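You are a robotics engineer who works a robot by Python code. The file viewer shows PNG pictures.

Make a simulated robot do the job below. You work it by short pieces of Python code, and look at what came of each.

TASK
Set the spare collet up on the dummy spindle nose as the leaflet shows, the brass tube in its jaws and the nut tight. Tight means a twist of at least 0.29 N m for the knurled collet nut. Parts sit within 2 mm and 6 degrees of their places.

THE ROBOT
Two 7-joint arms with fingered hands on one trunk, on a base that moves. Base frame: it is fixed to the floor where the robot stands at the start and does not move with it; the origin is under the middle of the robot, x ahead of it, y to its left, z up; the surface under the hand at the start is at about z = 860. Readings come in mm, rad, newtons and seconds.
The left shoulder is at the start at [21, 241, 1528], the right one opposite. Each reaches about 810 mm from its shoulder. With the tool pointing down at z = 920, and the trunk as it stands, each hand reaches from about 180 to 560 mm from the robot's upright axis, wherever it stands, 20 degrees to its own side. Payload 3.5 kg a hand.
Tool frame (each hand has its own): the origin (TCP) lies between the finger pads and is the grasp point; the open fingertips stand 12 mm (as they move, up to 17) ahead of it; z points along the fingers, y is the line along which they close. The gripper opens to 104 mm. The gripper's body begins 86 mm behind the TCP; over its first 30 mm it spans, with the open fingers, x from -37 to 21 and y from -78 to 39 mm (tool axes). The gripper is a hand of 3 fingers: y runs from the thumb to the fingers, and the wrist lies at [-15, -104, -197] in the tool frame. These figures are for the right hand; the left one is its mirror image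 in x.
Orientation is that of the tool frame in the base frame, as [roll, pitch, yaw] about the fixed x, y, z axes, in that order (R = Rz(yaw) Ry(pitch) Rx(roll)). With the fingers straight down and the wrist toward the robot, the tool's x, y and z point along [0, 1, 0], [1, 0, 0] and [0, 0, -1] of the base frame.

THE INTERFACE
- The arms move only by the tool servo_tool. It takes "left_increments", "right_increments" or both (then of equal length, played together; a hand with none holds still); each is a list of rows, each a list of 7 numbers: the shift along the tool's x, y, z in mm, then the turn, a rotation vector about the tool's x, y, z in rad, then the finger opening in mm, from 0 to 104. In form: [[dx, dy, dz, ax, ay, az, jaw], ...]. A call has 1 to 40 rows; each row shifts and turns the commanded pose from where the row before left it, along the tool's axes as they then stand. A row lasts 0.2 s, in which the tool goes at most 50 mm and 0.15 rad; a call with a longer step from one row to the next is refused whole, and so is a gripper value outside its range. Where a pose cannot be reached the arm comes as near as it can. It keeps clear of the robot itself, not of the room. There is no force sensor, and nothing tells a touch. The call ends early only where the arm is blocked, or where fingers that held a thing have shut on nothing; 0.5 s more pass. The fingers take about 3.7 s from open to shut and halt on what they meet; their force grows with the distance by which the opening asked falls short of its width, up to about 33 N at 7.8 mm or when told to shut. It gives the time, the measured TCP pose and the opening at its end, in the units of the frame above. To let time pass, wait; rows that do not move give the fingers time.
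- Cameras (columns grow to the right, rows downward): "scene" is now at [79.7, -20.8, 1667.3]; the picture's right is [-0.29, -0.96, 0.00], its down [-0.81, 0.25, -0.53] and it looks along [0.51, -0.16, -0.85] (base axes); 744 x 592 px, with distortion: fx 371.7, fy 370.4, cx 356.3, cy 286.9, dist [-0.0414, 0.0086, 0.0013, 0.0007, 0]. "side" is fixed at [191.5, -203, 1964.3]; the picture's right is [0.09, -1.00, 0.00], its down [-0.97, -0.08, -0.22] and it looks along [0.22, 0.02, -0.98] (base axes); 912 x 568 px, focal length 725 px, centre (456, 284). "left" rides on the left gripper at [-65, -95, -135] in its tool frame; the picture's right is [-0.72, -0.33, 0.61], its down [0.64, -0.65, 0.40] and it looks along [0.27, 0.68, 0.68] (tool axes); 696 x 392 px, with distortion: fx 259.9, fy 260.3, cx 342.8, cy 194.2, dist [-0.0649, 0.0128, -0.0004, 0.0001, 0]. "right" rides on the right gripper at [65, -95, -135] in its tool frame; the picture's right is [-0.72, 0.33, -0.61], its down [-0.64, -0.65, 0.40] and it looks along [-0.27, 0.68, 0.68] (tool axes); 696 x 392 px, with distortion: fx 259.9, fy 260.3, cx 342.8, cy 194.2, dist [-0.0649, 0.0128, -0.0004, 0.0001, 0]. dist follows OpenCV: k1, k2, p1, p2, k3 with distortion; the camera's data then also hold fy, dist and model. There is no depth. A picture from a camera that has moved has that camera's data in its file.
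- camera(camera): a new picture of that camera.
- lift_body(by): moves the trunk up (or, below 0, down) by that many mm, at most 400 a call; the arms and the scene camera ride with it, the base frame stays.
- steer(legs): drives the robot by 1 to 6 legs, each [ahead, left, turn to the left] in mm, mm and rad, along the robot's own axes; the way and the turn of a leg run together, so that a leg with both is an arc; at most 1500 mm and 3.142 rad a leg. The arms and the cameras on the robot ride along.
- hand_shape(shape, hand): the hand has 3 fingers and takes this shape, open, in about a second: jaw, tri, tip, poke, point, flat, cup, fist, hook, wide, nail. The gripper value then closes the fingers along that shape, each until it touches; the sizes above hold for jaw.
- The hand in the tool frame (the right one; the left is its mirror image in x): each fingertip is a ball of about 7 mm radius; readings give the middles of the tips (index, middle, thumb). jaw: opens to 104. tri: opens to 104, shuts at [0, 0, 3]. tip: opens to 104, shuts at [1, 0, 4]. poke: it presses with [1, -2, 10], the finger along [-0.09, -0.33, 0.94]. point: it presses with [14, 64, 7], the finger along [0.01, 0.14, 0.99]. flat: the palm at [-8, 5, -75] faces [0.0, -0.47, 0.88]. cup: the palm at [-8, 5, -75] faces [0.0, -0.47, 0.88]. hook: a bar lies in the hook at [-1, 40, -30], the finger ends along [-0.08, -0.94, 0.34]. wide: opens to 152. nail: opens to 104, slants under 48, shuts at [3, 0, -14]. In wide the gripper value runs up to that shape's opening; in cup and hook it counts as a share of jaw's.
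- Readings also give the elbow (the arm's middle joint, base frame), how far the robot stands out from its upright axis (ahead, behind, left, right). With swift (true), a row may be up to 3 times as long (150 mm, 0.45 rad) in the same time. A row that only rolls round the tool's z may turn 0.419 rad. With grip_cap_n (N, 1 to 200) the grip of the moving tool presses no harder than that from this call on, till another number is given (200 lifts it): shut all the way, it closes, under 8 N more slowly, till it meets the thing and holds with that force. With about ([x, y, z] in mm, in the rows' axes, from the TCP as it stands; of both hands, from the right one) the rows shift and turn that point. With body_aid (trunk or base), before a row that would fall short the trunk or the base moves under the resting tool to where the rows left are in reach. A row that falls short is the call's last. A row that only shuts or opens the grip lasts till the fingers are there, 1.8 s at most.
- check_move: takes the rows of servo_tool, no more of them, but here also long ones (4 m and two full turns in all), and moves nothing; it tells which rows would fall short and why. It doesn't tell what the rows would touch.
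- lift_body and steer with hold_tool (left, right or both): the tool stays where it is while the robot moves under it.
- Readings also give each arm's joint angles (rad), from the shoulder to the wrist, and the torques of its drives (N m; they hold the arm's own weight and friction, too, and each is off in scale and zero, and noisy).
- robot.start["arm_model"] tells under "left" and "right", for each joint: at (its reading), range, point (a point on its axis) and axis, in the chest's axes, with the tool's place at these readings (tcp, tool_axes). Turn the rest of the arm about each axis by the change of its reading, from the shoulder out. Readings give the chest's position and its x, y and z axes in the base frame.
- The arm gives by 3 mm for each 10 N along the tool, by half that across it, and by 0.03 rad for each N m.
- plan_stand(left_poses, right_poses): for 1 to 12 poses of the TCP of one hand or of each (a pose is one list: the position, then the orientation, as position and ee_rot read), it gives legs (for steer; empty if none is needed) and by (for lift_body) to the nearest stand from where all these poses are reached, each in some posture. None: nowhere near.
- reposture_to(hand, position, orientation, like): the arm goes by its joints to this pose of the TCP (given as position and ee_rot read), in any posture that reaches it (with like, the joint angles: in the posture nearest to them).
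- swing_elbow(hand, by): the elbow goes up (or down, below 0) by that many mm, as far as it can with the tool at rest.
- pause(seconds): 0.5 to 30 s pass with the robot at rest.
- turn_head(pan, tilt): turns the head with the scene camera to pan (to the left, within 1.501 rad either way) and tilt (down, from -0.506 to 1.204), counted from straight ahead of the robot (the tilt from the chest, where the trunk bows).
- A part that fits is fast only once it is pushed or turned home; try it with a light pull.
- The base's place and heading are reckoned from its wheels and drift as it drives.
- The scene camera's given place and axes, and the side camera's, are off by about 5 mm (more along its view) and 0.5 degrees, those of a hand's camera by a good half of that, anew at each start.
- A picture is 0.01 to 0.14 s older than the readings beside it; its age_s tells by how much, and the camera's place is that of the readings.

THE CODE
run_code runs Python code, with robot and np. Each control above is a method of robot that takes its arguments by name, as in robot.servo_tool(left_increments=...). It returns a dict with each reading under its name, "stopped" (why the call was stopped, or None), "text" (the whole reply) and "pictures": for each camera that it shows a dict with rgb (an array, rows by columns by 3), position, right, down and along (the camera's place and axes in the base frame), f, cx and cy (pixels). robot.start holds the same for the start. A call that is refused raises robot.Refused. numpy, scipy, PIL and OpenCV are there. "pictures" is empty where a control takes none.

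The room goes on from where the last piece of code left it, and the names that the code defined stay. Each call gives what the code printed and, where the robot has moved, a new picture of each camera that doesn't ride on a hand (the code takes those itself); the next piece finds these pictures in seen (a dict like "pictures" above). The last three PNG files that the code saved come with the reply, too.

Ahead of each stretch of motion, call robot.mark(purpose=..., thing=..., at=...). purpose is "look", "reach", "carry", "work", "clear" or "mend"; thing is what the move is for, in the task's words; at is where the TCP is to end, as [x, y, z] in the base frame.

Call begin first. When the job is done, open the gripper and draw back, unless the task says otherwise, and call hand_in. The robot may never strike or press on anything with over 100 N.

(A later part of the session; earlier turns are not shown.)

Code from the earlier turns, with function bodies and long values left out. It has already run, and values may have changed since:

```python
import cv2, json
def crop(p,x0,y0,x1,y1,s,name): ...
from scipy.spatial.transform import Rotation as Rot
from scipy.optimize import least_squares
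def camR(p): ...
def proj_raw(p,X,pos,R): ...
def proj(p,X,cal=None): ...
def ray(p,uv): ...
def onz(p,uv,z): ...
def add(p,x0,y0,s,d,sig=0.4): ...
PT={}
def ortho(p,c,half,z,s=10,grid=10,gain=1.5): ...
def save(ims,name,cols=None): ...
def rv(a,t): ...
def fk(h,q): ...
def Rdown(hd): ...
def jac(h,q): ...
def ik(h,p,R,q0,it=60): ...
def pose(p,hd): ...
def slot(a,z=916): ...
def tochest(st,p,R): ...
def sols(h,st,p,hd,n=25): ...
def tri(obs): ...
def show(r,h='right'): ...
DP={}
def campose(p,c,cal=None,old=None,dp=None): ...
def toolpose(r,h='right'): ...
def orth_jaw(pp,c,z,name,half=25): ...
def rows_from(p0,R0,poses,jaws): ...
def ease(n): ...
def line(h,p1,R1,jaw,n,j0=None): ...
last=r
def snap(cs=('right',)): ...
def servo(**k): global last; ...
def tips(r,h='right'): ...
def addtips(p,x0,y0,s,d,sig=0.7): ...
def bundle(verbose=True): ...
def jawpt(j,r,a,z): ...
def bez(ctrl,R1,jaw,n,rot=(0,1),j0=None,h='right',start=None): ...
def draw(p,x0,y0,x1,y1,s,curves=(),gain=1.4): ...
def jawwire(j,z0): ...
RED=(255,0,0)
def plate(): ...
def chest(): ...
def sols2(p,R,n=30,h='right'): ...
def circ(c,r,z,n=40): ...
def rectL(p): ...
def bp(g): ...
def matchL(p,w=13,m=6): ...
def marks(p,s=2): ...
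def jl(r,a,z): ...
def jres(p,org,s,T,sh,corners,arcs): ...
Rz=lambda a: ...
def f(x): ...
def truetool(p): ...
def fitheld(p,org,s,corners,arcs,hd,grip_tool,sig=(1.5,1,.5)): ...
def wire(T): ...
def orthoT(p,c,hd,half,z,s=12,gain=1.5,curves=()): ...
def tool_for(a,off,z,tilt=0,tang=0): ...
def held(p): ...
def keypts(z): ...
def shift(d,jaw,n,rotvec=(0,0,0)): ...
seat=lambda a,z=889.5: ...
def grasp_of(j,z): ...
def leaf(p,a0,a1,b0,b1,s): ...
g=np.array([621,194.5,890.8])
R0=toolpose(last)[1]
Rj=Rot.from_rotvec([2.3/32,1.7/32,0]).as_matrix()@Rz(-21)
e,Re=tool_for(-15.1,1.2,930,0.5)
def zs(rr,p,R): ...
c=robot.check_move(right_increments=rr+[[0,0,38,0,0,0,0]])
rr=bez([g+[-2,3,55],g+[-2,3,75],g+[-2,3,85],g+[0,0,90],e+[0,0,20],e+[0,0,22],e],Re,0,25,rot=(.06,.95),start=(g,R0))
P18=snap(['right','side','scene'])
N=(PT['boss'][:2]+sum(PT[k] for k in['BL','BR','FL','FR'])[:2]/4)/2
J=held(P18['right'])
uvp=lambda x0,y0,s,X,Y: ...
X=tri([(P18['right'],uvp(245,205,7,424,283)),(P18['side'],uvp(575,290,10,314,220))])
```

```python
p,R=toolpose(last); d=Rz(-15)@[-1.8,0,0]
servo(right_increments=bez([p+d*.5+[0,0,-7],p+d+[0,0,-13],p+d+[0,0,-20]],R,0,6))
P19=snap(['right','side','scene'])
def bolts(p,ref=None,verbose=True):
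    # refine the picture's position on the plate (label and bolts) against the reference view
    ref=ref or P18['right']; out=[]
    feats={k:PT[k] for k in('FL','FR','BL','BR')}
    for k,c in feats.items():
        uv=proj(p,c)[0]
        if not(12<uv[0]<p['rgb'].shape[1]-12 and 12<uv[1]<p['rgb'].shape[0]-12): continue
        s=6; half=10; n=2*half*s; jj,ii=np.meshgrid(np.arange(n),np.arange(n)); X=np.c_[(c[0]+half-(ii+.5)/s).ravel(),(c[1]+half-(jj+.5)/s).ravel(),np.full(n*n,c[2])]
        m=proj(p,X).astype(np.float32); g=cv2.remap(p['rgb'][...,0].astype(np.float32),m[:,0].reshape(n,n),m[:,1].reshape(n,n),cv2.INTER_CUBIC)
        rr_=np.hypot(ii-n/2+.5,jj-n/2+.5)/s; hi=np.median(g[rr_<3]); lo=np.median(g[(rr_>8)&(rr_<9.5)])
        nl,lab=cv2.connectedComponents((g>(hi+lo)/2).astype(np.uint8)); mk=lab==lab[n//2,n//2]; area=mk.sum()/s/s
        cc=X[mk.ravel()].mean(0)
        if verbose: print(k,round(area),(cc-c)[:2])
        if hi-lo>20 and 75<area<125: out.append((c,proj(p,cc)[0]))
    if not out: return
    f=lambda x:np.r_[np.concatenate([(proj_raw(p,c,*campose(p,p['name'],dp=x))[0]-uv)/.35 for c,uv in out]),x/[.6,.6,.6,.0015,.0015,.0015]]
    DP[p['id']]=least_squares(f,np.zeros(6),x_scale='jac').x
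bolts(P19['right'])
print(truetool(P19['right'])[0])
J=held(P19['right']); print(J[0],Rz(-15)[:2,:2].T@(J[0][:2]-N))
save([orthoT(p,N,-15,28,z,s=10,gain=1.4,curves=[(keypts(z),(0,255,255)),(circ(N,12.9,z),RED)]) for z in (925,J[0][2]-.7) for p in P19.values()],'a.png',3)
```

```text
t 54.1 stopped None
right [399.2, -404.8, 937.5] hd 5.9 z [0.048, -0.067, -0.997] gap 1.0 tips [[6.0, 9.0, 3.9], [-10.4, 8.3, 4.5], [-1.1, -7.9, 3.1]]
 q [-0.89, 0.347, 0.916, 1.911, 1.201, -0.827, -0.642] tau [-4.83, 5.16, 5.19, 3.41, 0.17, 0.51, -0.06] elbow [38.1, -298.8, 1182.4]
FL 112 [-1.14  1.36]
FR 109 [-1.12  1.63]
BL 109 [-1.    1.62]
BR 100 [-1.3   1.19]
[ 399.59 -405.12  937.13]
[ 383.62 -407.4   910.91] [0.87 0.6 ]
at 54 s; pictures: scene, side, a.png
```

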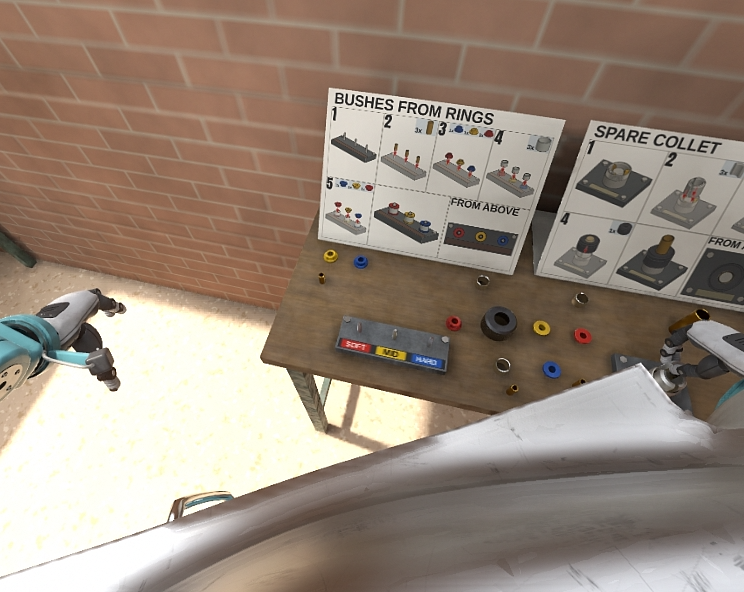

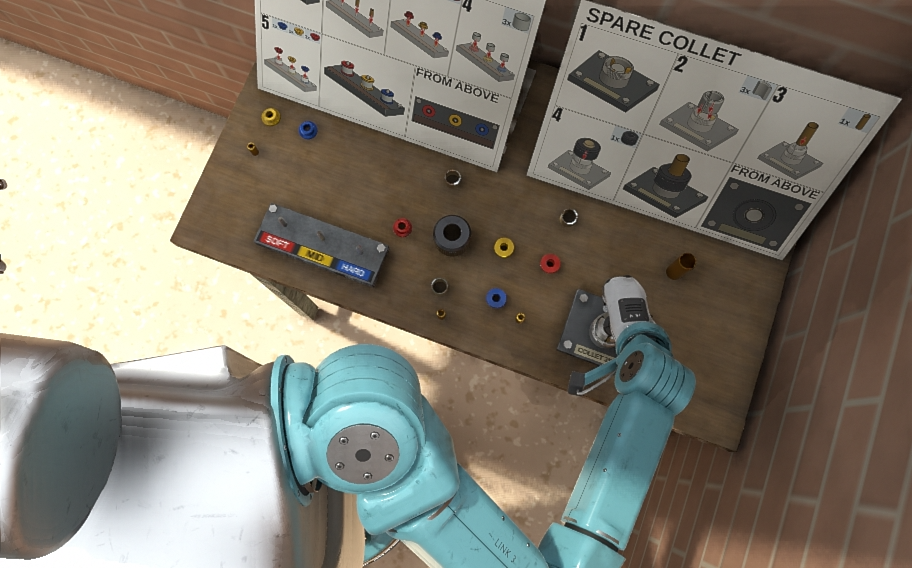

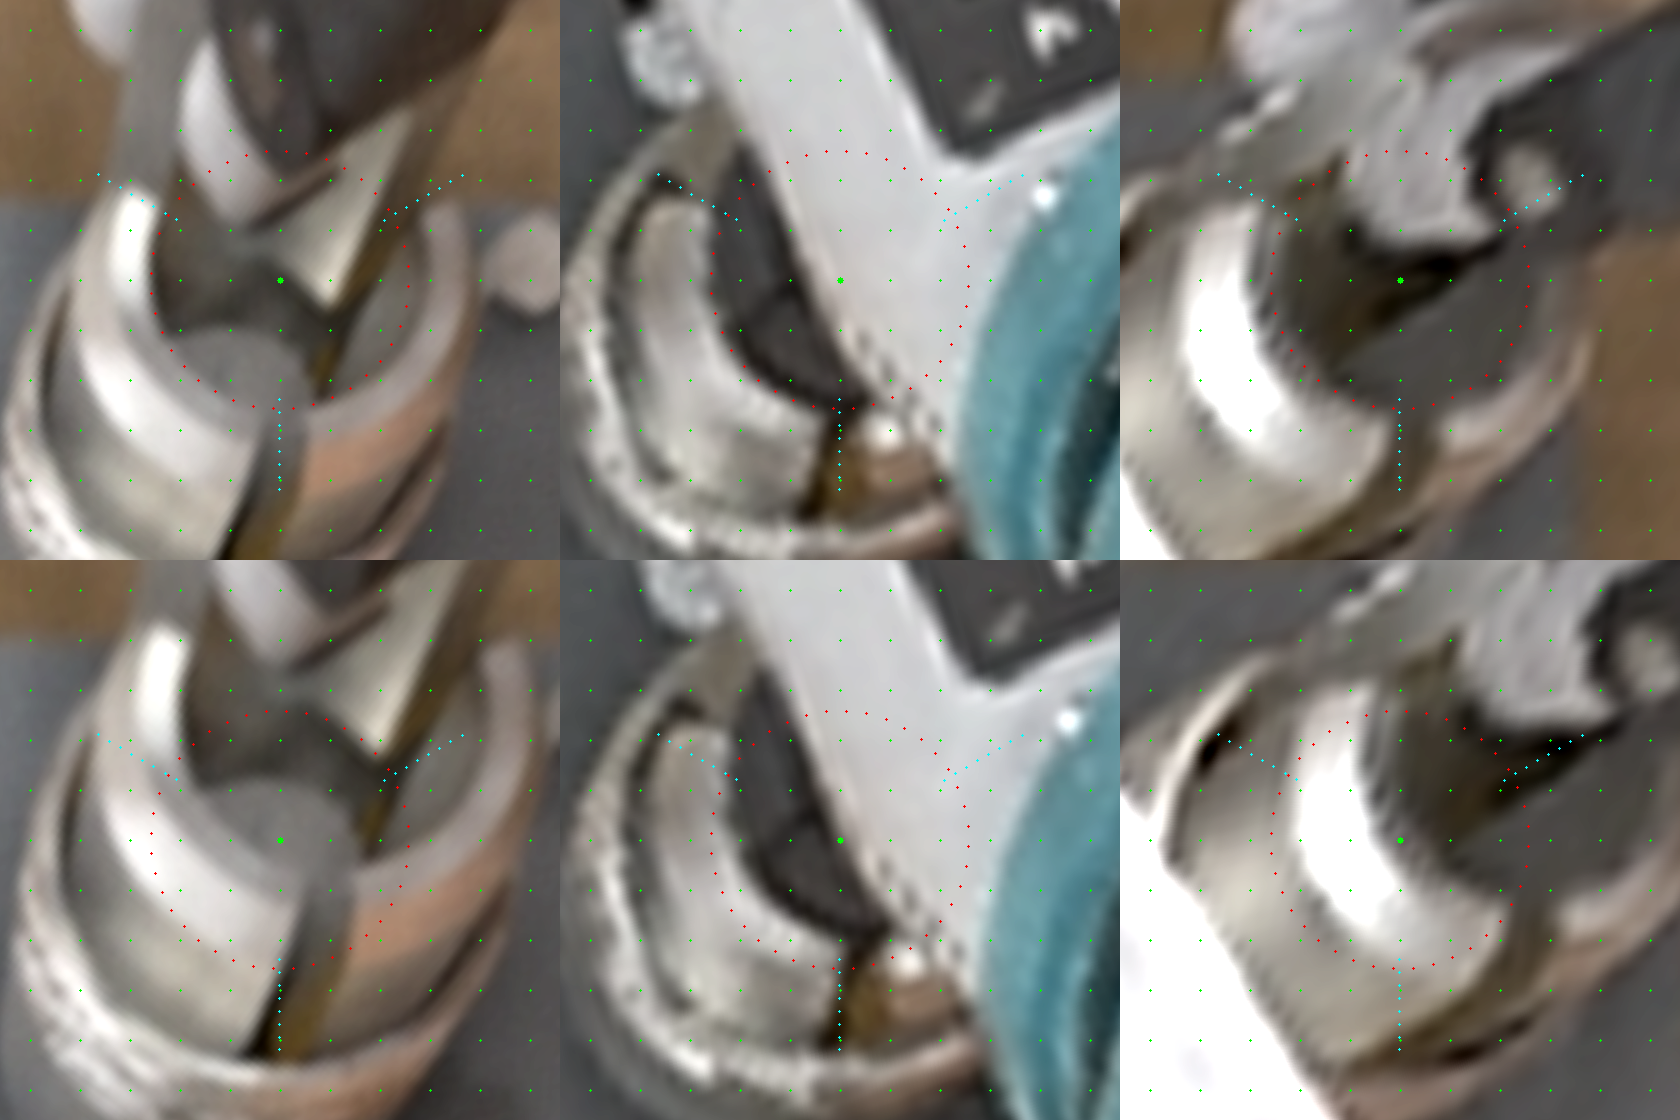

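```python
p,R=toolpose(last); d=Rz(-15)@[0,-0.4,0]
servo(right_increments=bez([p+d+[0,0,-3],p+d+[0,0,-16.6]],R,0,6))
P20=snap(['right','side','scene'])
save([draw(P20['right'],255,195,375,315,7),draw(P20['scene'],640,340,710,410,12)],'a.png')
```

```text
t 55.6 stopped None
right [398.5, -404.8, 921.0] hd 5.9 z [0.048, -0.065, -0.997] gap 1.0 tips [[5.7, 9.3, 3.5], [-10.4, 8.3, 4.5], [-1.1, -7.9, 3.1]]
 q [-0.867, 0.342, 0.885, 1.864, 1.201, -0.798, -0.681] tau [-4.45, 5.27, 5.17, 3.85, 0.3, 0.68, -0.05] elbow [43.5, -294.2, 1176.1]
at 56 s; pictures: scene, side, a.png
```

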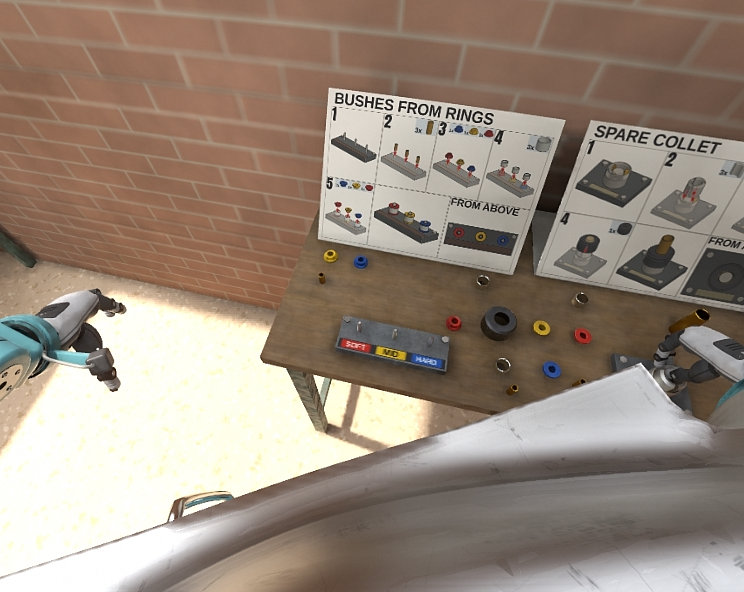

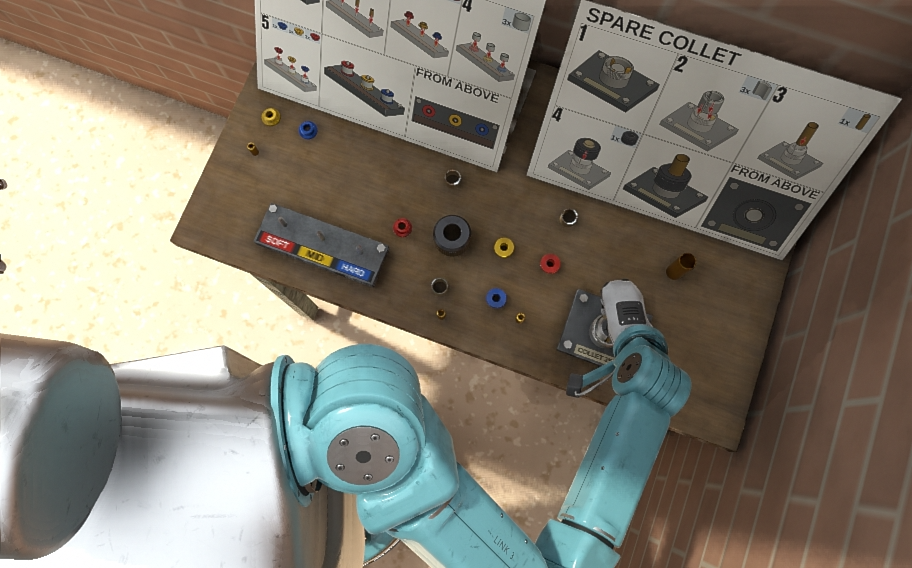

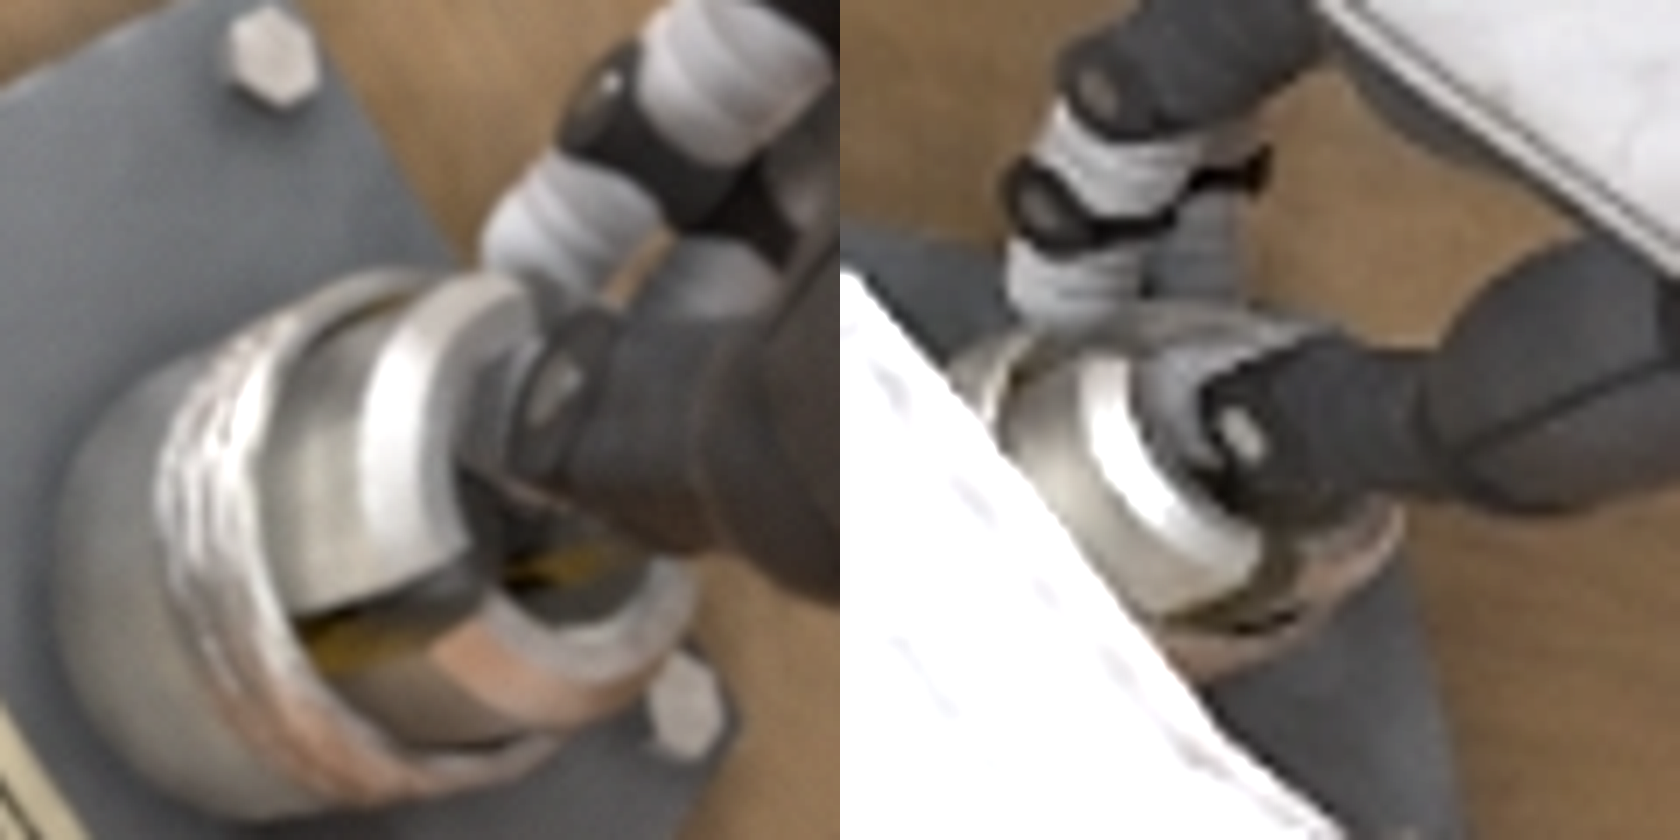

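```python
robot.mark(purpose='clear',thing='collet jaw',at=[399,-405,921])
servo(right_increments=[[0,0,0,0,0,0,12]])
HT=5
p0=np.array([399.2,-405.4,920.6]); e=np.r_[PT['tube'][:2],946]+Rdown(HT)@[1.2,0.5,0]
rr=bez([p0+[0,0,35],p0+[0,0,50],p0+[0,0,55],e+[0,0,25],e+[0,0,15],e],Rdown(HT),42,14,rot=(.15,.95),start=(p0,toolpose(last)[1]))
Z=zs(rr,p0,toolpose(last)[1]); print(Z.round().T)
for r_,z in zip(rr[:4],Z): r_[6]=12
robot.mark(purpose='reach',thing='brass tube',at=(e-[0,0,25]).tolist())
servo(right_increments=rr); print(e)
P21=snap(['right','side','scene'])
bolts(P21['right']); print(truetool(P21['right'])[0])
save(marks(P21['right']),'a.png')
save([orthoT(p,N,-15,28,z,s=10,gain=1.4,curves=[(keypts(z),(0,255,255)),(circ(N,12.9,z),RED)]) for z in (925,) for p in P21.values()]+[orthoT(p,PT['tube'],HT,28,z,s=10,gain=1.4,curves=[(circ(PT['tube'],12.7,z),RED)]) for p,z in ((P21['right'],929.3),(P21['right'],863.3),(P21['scene'],929.3))],'b.png',3)
```

```text
t 57.0 stopped None
right [398.8, -404.8, 921.3] hd 5.7 z [0.049, -0.064, -0.997] gap 12.5 tips [[6.1, 12.7, 4.0], [-10.7, 12.5, 3.9], [0.5, -12.9, 3.0]]
 q [-0.867, 0.342, 0.885, 1.864, 1.201, -0.798, -0.681] tau [-5.29, 5.39, 5.02, 3.62, 0.23, 0.46, -0.04] elbow [43.5, -294.2, 1176.1]
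[[ 399.  399.  400.  404.  413.  425.  436.  448.  460.  470.  479.  486.  490.  491.]
 [-405. -405. -406. -411. -422. -435. -449. -463. -476. -488. -498. -507. -511. -512.]
 [ 926.  935.  946.  959.  966.  968.  969.  968.  967.  965.  962.  958.  951.  946.]]
t 60.3 stopped None
right [490.0, -511.9, 946.4] hd 5.2 z [0.001, -0.002, -1.0] gap 41.9 tips [[5.7, 27.9, 4.3], [-11.4, 27.8, 4.0], [0.0, -28.1, 3.2]]
 q [-0.581, 0.757, 0.904, 1.285, 1.393, -0.997, -0.82] tau [-1.6, 10.98, 5.57, 3.48, 0.33, 0.31, -0.04] elbow [169.5, -365.7, 1185.2]
[ 490.58 -511.61  946.  ]
BL 114 [-1.    0.55]
BR 115 [-1.29  0.28]
[ 490.52 -510.86  946.62]
at 60 s; pictures: scene, side, a.png, b.png
```

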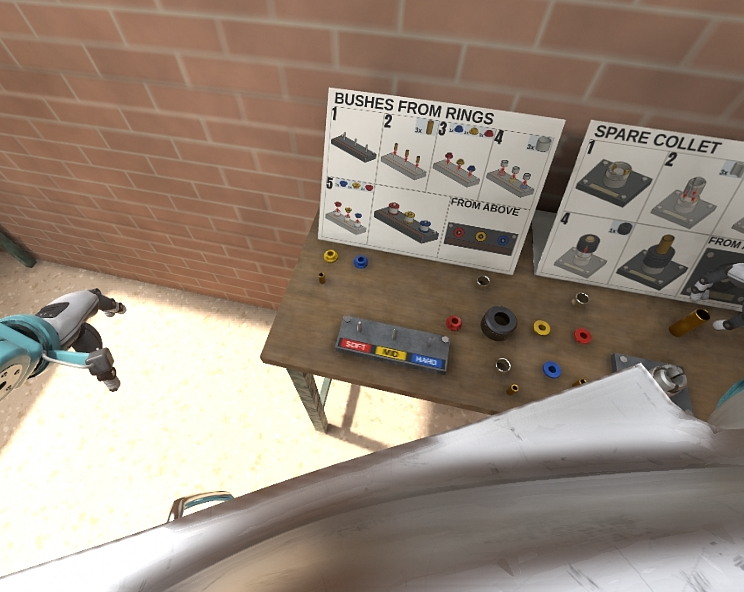

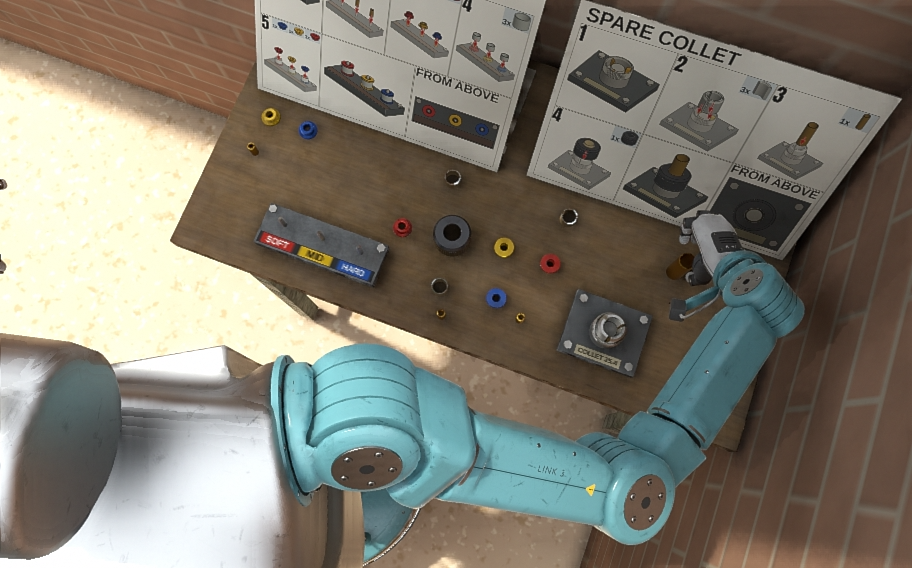

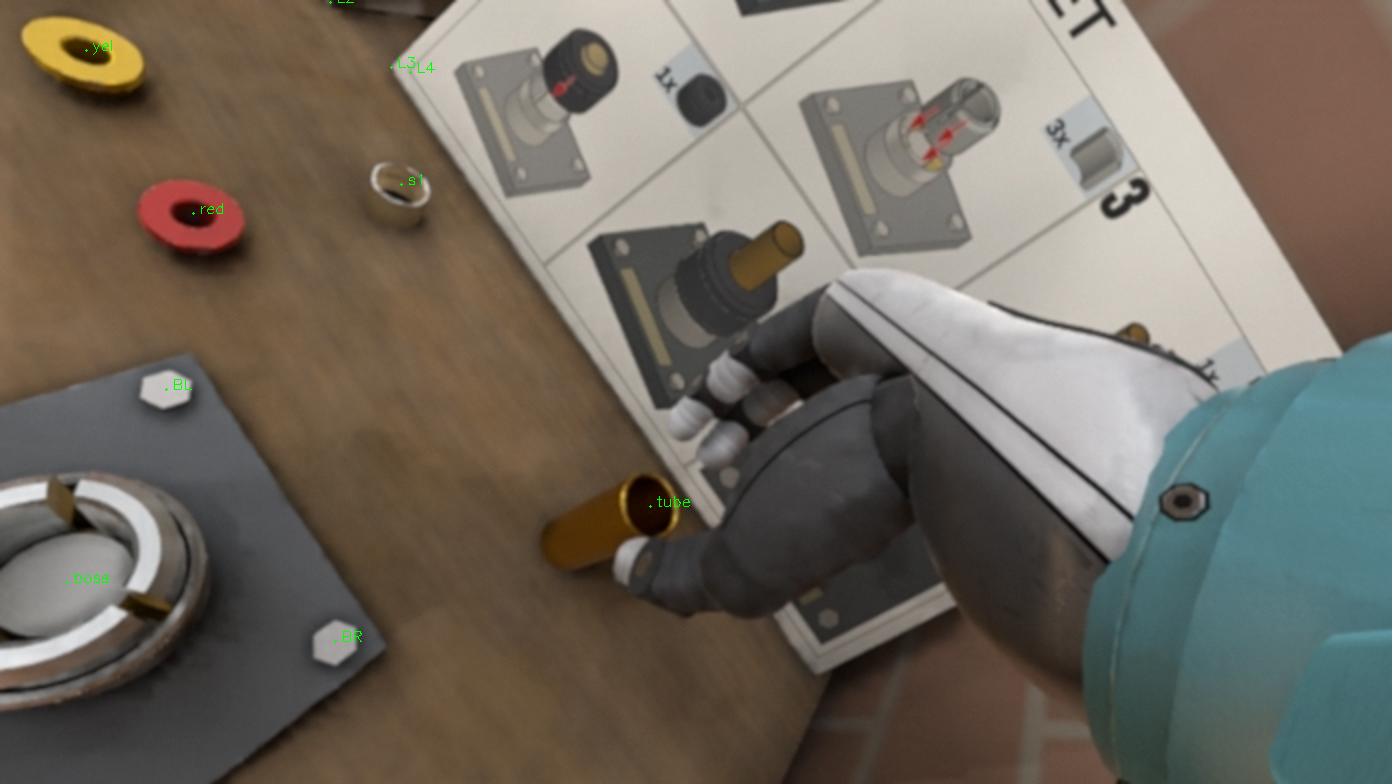

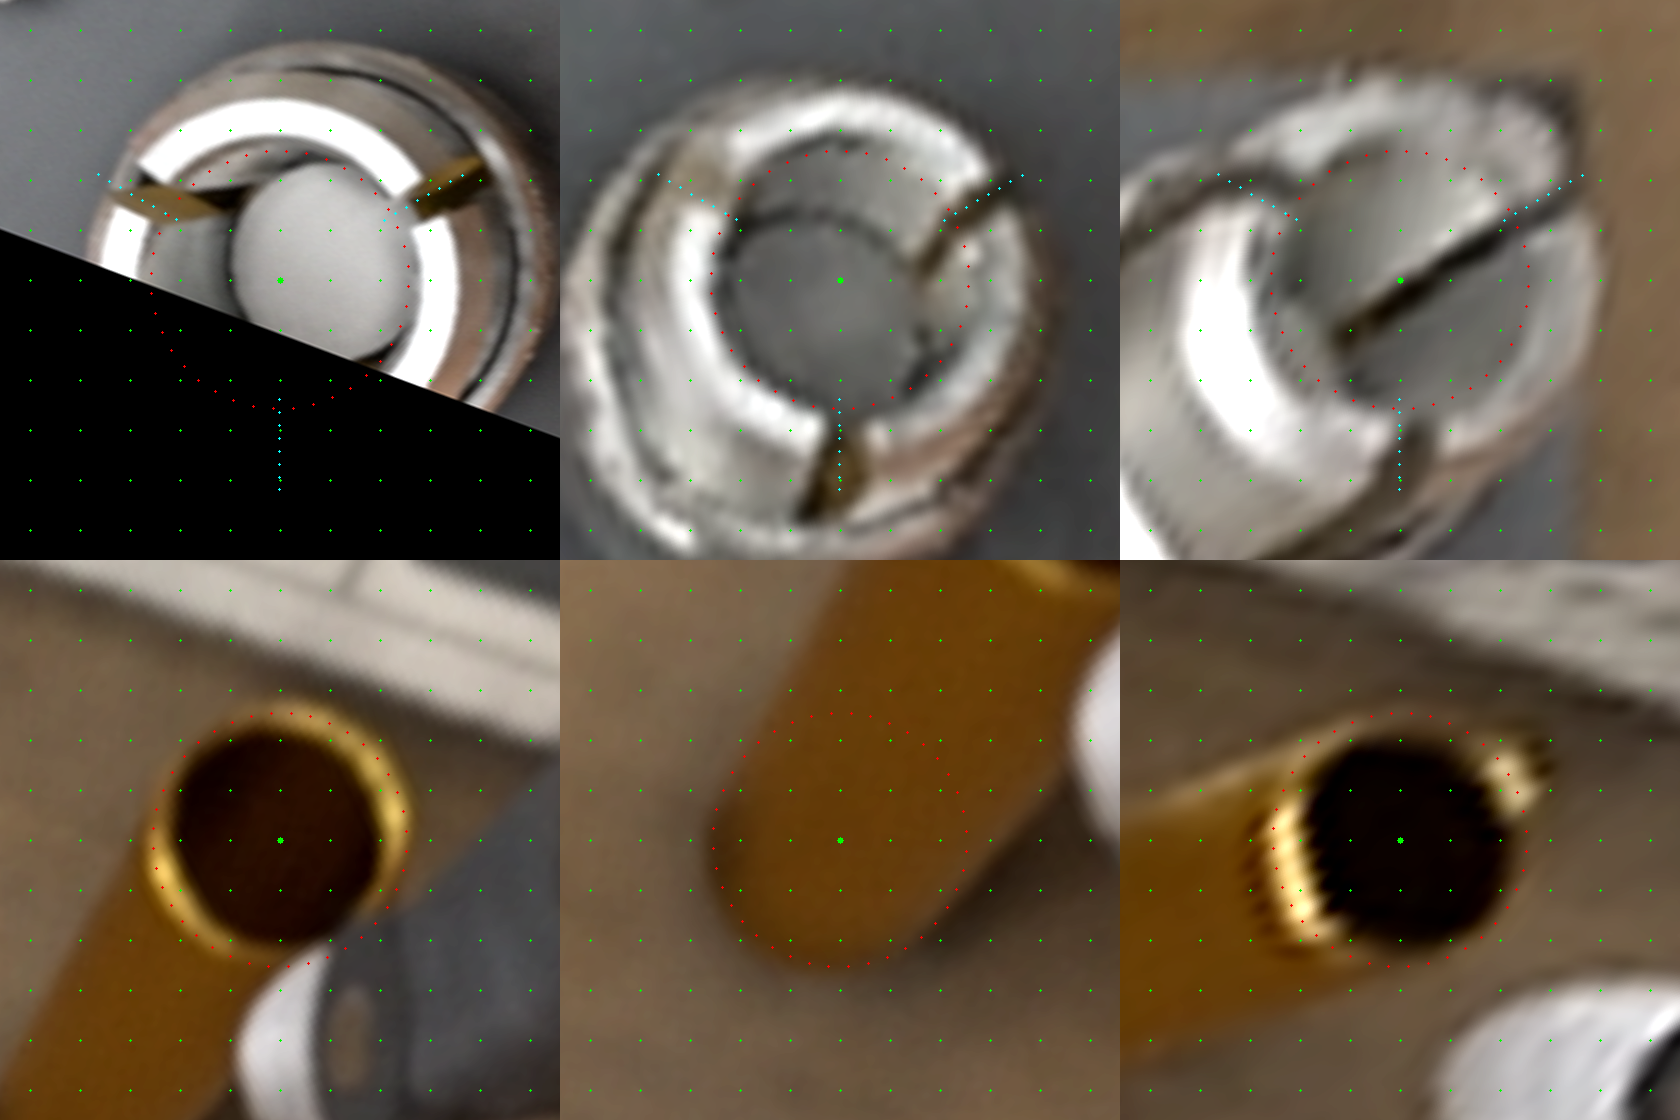

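```python
p,R=toolpose(last)
rr=line('right',p+[0,-0.3,-25.5],R,42,6)+[[0,0,0,0,0,0,0],[0,0,0,0,0,0,0]]
servo(right_increments=rr,grip_cap_n=12)
P22=snap(['right','side','scene'])
bolts(P22['right']); t=truetool(P22['right'])[0]; print(t)
save([orthoT(p,PT['tube'],HT,28,z,s=10,gain=1.6,curves=[(circ(PT['tube'],12.7,z),RED)]) for z in (929.5,863.2) for p in P22.values()],'b.png',3)
save(leaf(P21['right'],140,280,10,140,8),'a.png')
```

```text
t 63.5 stopped None
right [492.2, -510.2, 920.8] hd 5.2 z [0.001, -0.002, -1.0] gap 18.3 tips [[5.7, 15.0, 4.1], [-11.3, 13.2, 3.8], [-0.2, -19.5, 2.9]]
 q [-0.524, 0.747, 0.855, 1.206, 1.396, -0.963, -0.888] tau [-1.0, 10.86, 4.99, 3.31, 0.36, 0.28, -0.04] elbow [180.2, -362.7, 1175.9]
BL 117 [ 0.51 -0.17]
BR 118 [ 0.08 -1.  ]
[ 490.9  -511.2   922.08]
at 64 s; pictures: scene, side, b.png, a.png
```

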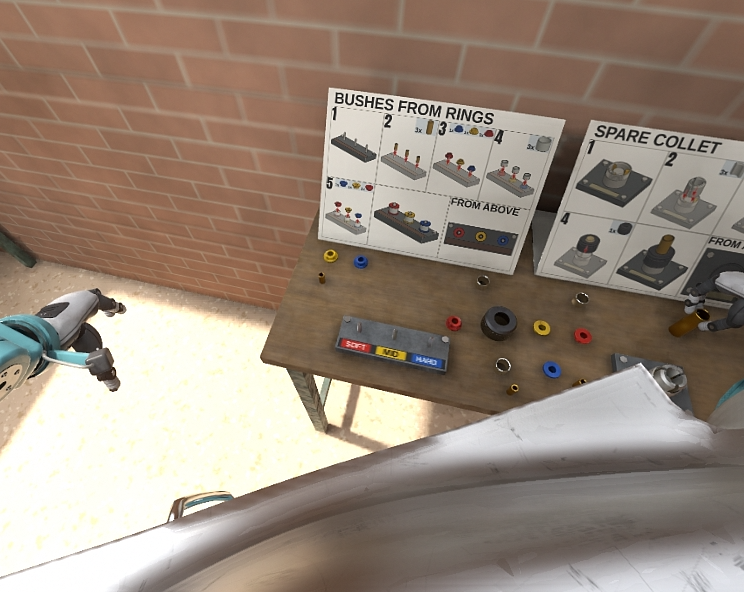

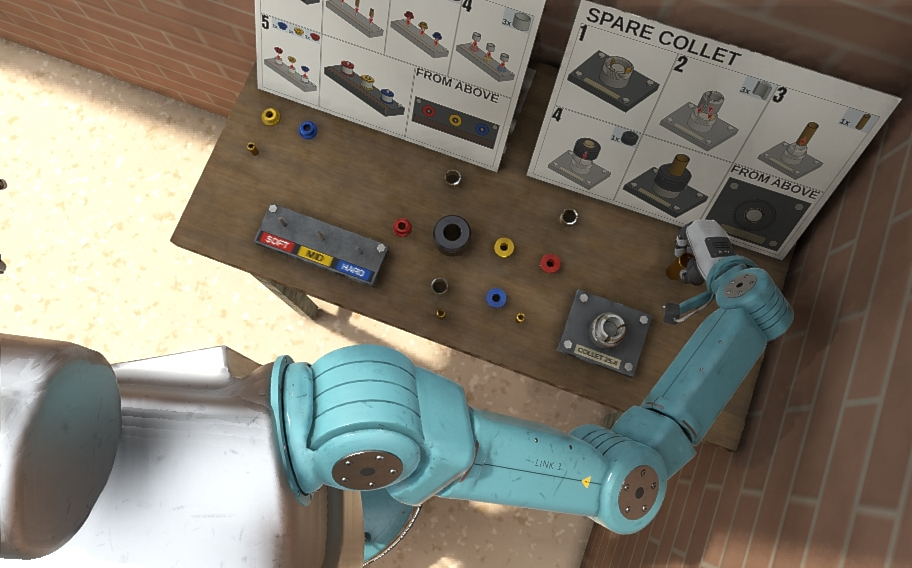

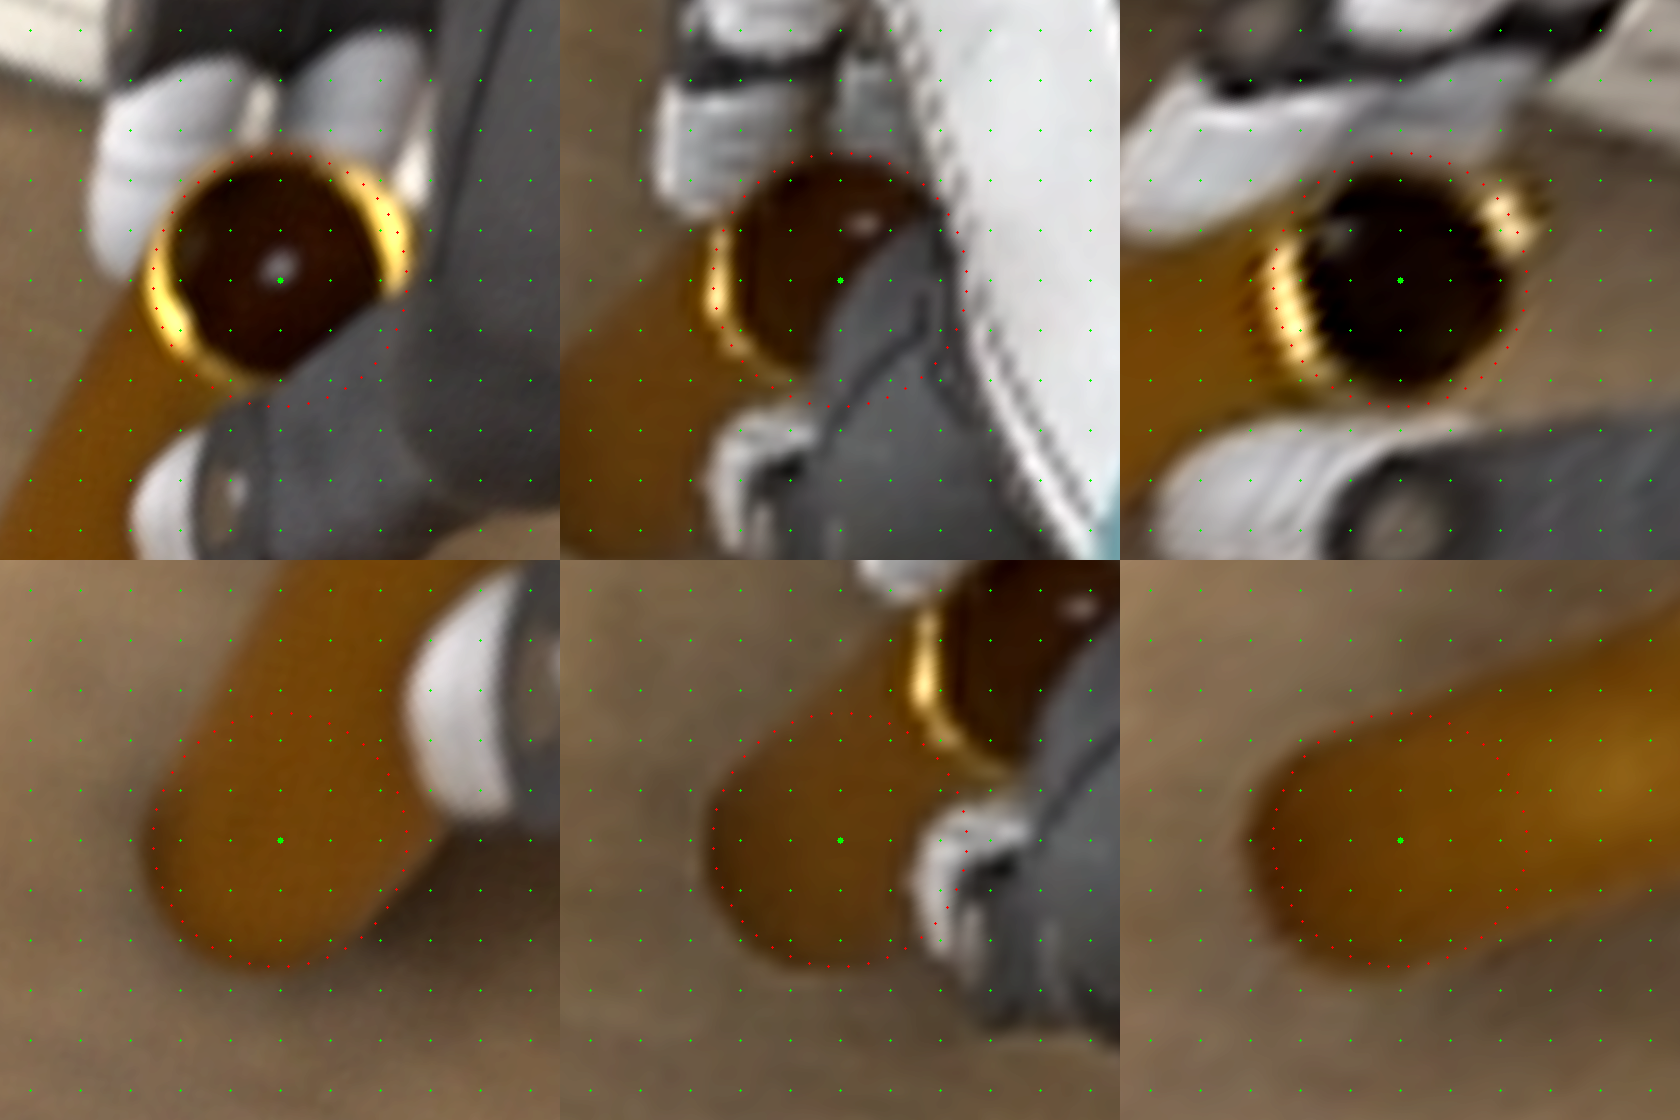

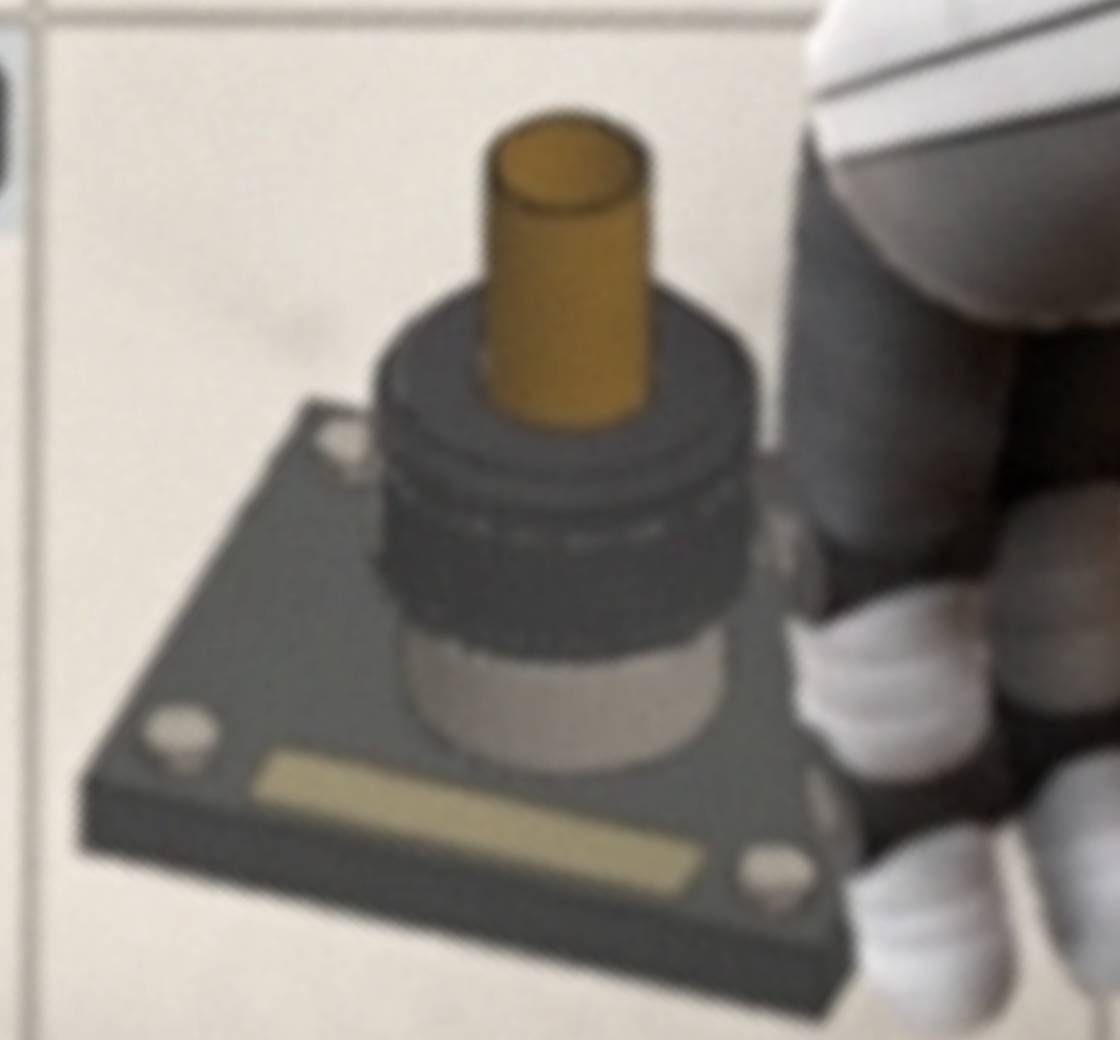

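```python
p0=np.array([490.8,-511.1,921.4]); R0=toolpose(last)[1]
e=np.r_[N,989.5]+R0@[0.9,0.6,0]
rr=bez([p0+[0,0,50],p0+[0,0,95],e+[0,0,22],e],R0,0,14,start=(p0,R0))
print(zs(rr,p0,R0).round().T)
robot.mark(purpose='carry',thing='brass tube',at=(e-[0,0,28]).tolist())
servo(right_increments=rr)
P23=snap(['right','side','scene'])
bolts(P23['right']); t=truetool(P23['right'])[0]; print(t,e)
zb=t[2]-58.5
save([orthoT(p,N,HT,28,z,s=9,gain=1.4,curves=[(circ(N,r_,z),RED)]) for z,r_ in ((zb+66.2,12.7),(zb,12.7),(925,14.3)) for p in P23.values()],'b.png',3)
```

```text
[[ 491.  491.  490.  486.  478.  467.  453.  439.  425.  412.  401.  392.  385.  383.]
 [-511. -511. -510. -506. -499. -488. -475. -461. -447. -435. -424. -415. -409. -407.]
 [ 928.  937.  950.  965.  980.  991.  998. 1002. 1004. 1003. 1002.  999.  995.  989.]]
t 66.7 stopped None
right [382.9, -407.5, 991.2] hd 5.2 z [0.001, -0.002, -1.0] gap 17.3 tips [[7.2, 13.5, 3.1], [-12.5, 12.7, 4.2], [-0.2, -19.5, 2.9]]
 q [-0.862, 0.314, 1.117, 2.005, 1.257, -1.112, -0.597] tau [-5.89, 5.51, 5.33, 3.74, 0.38, 0.47, -0.05] elbow [37.8, -291.7, 1179.7]
FL 119 [0.42 0.63]
FR 118 [0.18 0.28]
BL 115 [0.6 0.6]
BR 169 [ 2.24 -1.76]
[ 383.15 -407.12  989.91] [ 383.13 -406.8   989.5 ]
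at 67 s; pictures: scene, side, b.png
```

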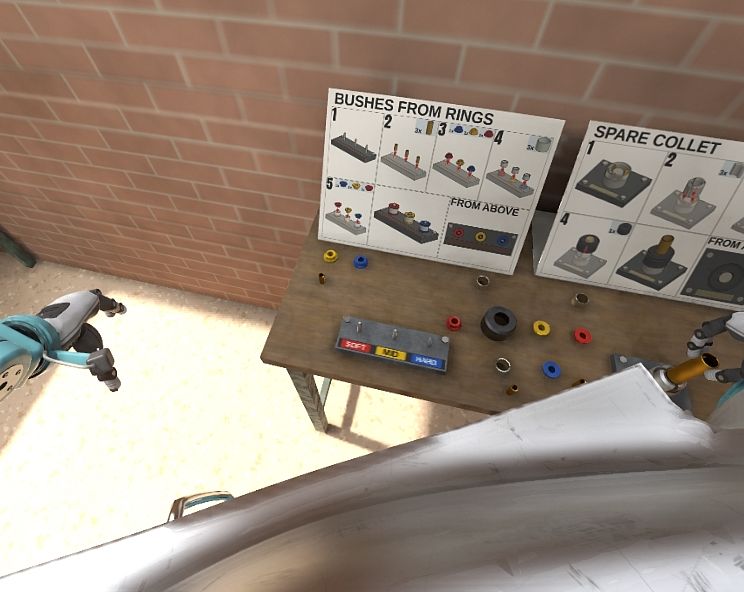

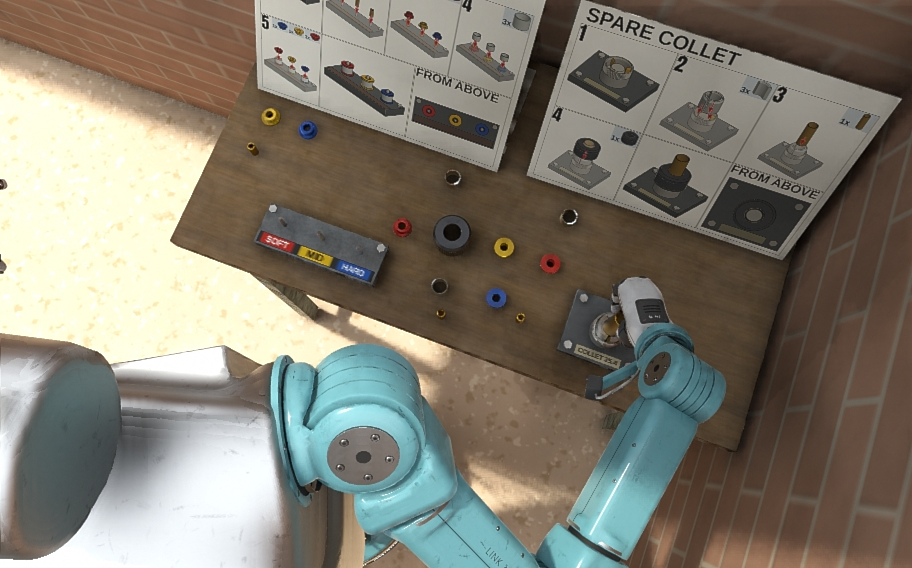

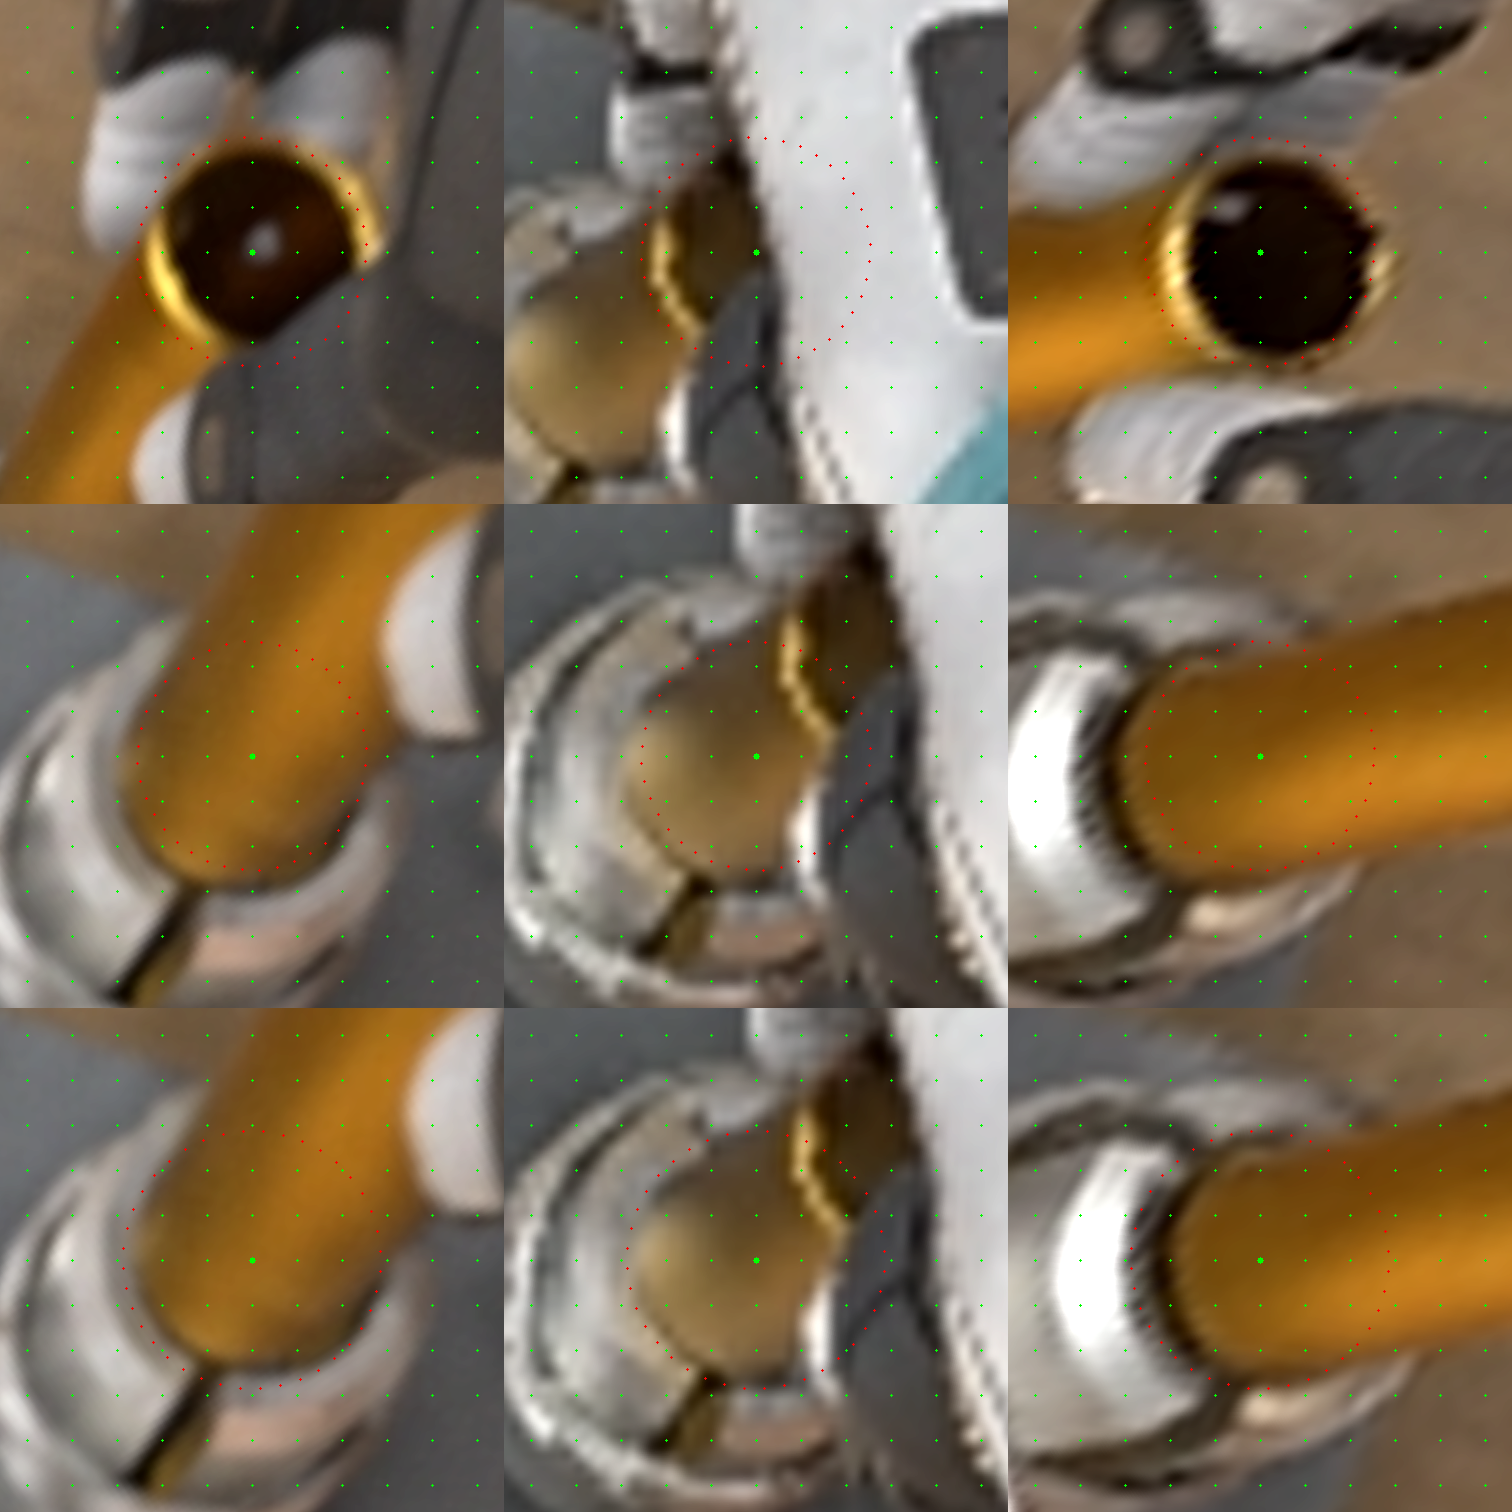

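```python
def correct(tt,Rt,bot,top,goal,jaw,n):
    a=top-bot; a/=np.linalg.norm(a); w=np.cross(a,[0,0,1]); Q=Rot.from_rotvec(w).as_matrix()
    e=goal+Q@(tt-bot); return bez([e],Q@Rt,jaw,n,start=(tt,Rt))
tt,Rt=truetool(P23['right']); H=Rz(HT)
rr=correct(tt,Rt,np.r_[N,zb]+H@[-1.1,1.7,0],np.r_[N,zb+66.2]+H@[.1,-1.2,0],np.r_[N,927]+H@[0,-.2,0],0,4)
servo(right_increments=rr)
P24=snap(['right','side','scene'])
bolts(P24['right']); t=truetool(P24['right'])[0]; print(t)
zb=t[2]-58.5
save([orthoT(p,N,HT,28,z,s=9,gain=1.4,curves=[(circ(N,r_,z),RED)]) for z,r_ in ((zb+66.2,12.7),(zb,12.7)) for p in P24.values()],'b.png',3)
```

```text
t 67.9 stopped None
right [382.9, -406.5, 986.4] hd 5.2 z [0.023, -0.043, -0.999] gap 17.4 tips [[6.0, 13.4, 2.5], [-12.5, 12.7, 4.2], [-0.2, -19.5, 2.9]]
 q [-0.857, 0.279, 1.101, 2.026, 1.216, -1.072, -0.618] tau [-5.36, 6.06, 5.49, 3.49, 0.4, 0.45, -0.05] elbow [36.0, -284.4, 1174.6]
FL 114 [-0.78  0.13]
FR 112 [-0.67  0.72]
BL 111 [-1.07  0.48]
BR 111 [-1.    0.88]
[ 383.76 -406.75  984.13]
at 68 s; pictures: scene, side, b.png
```

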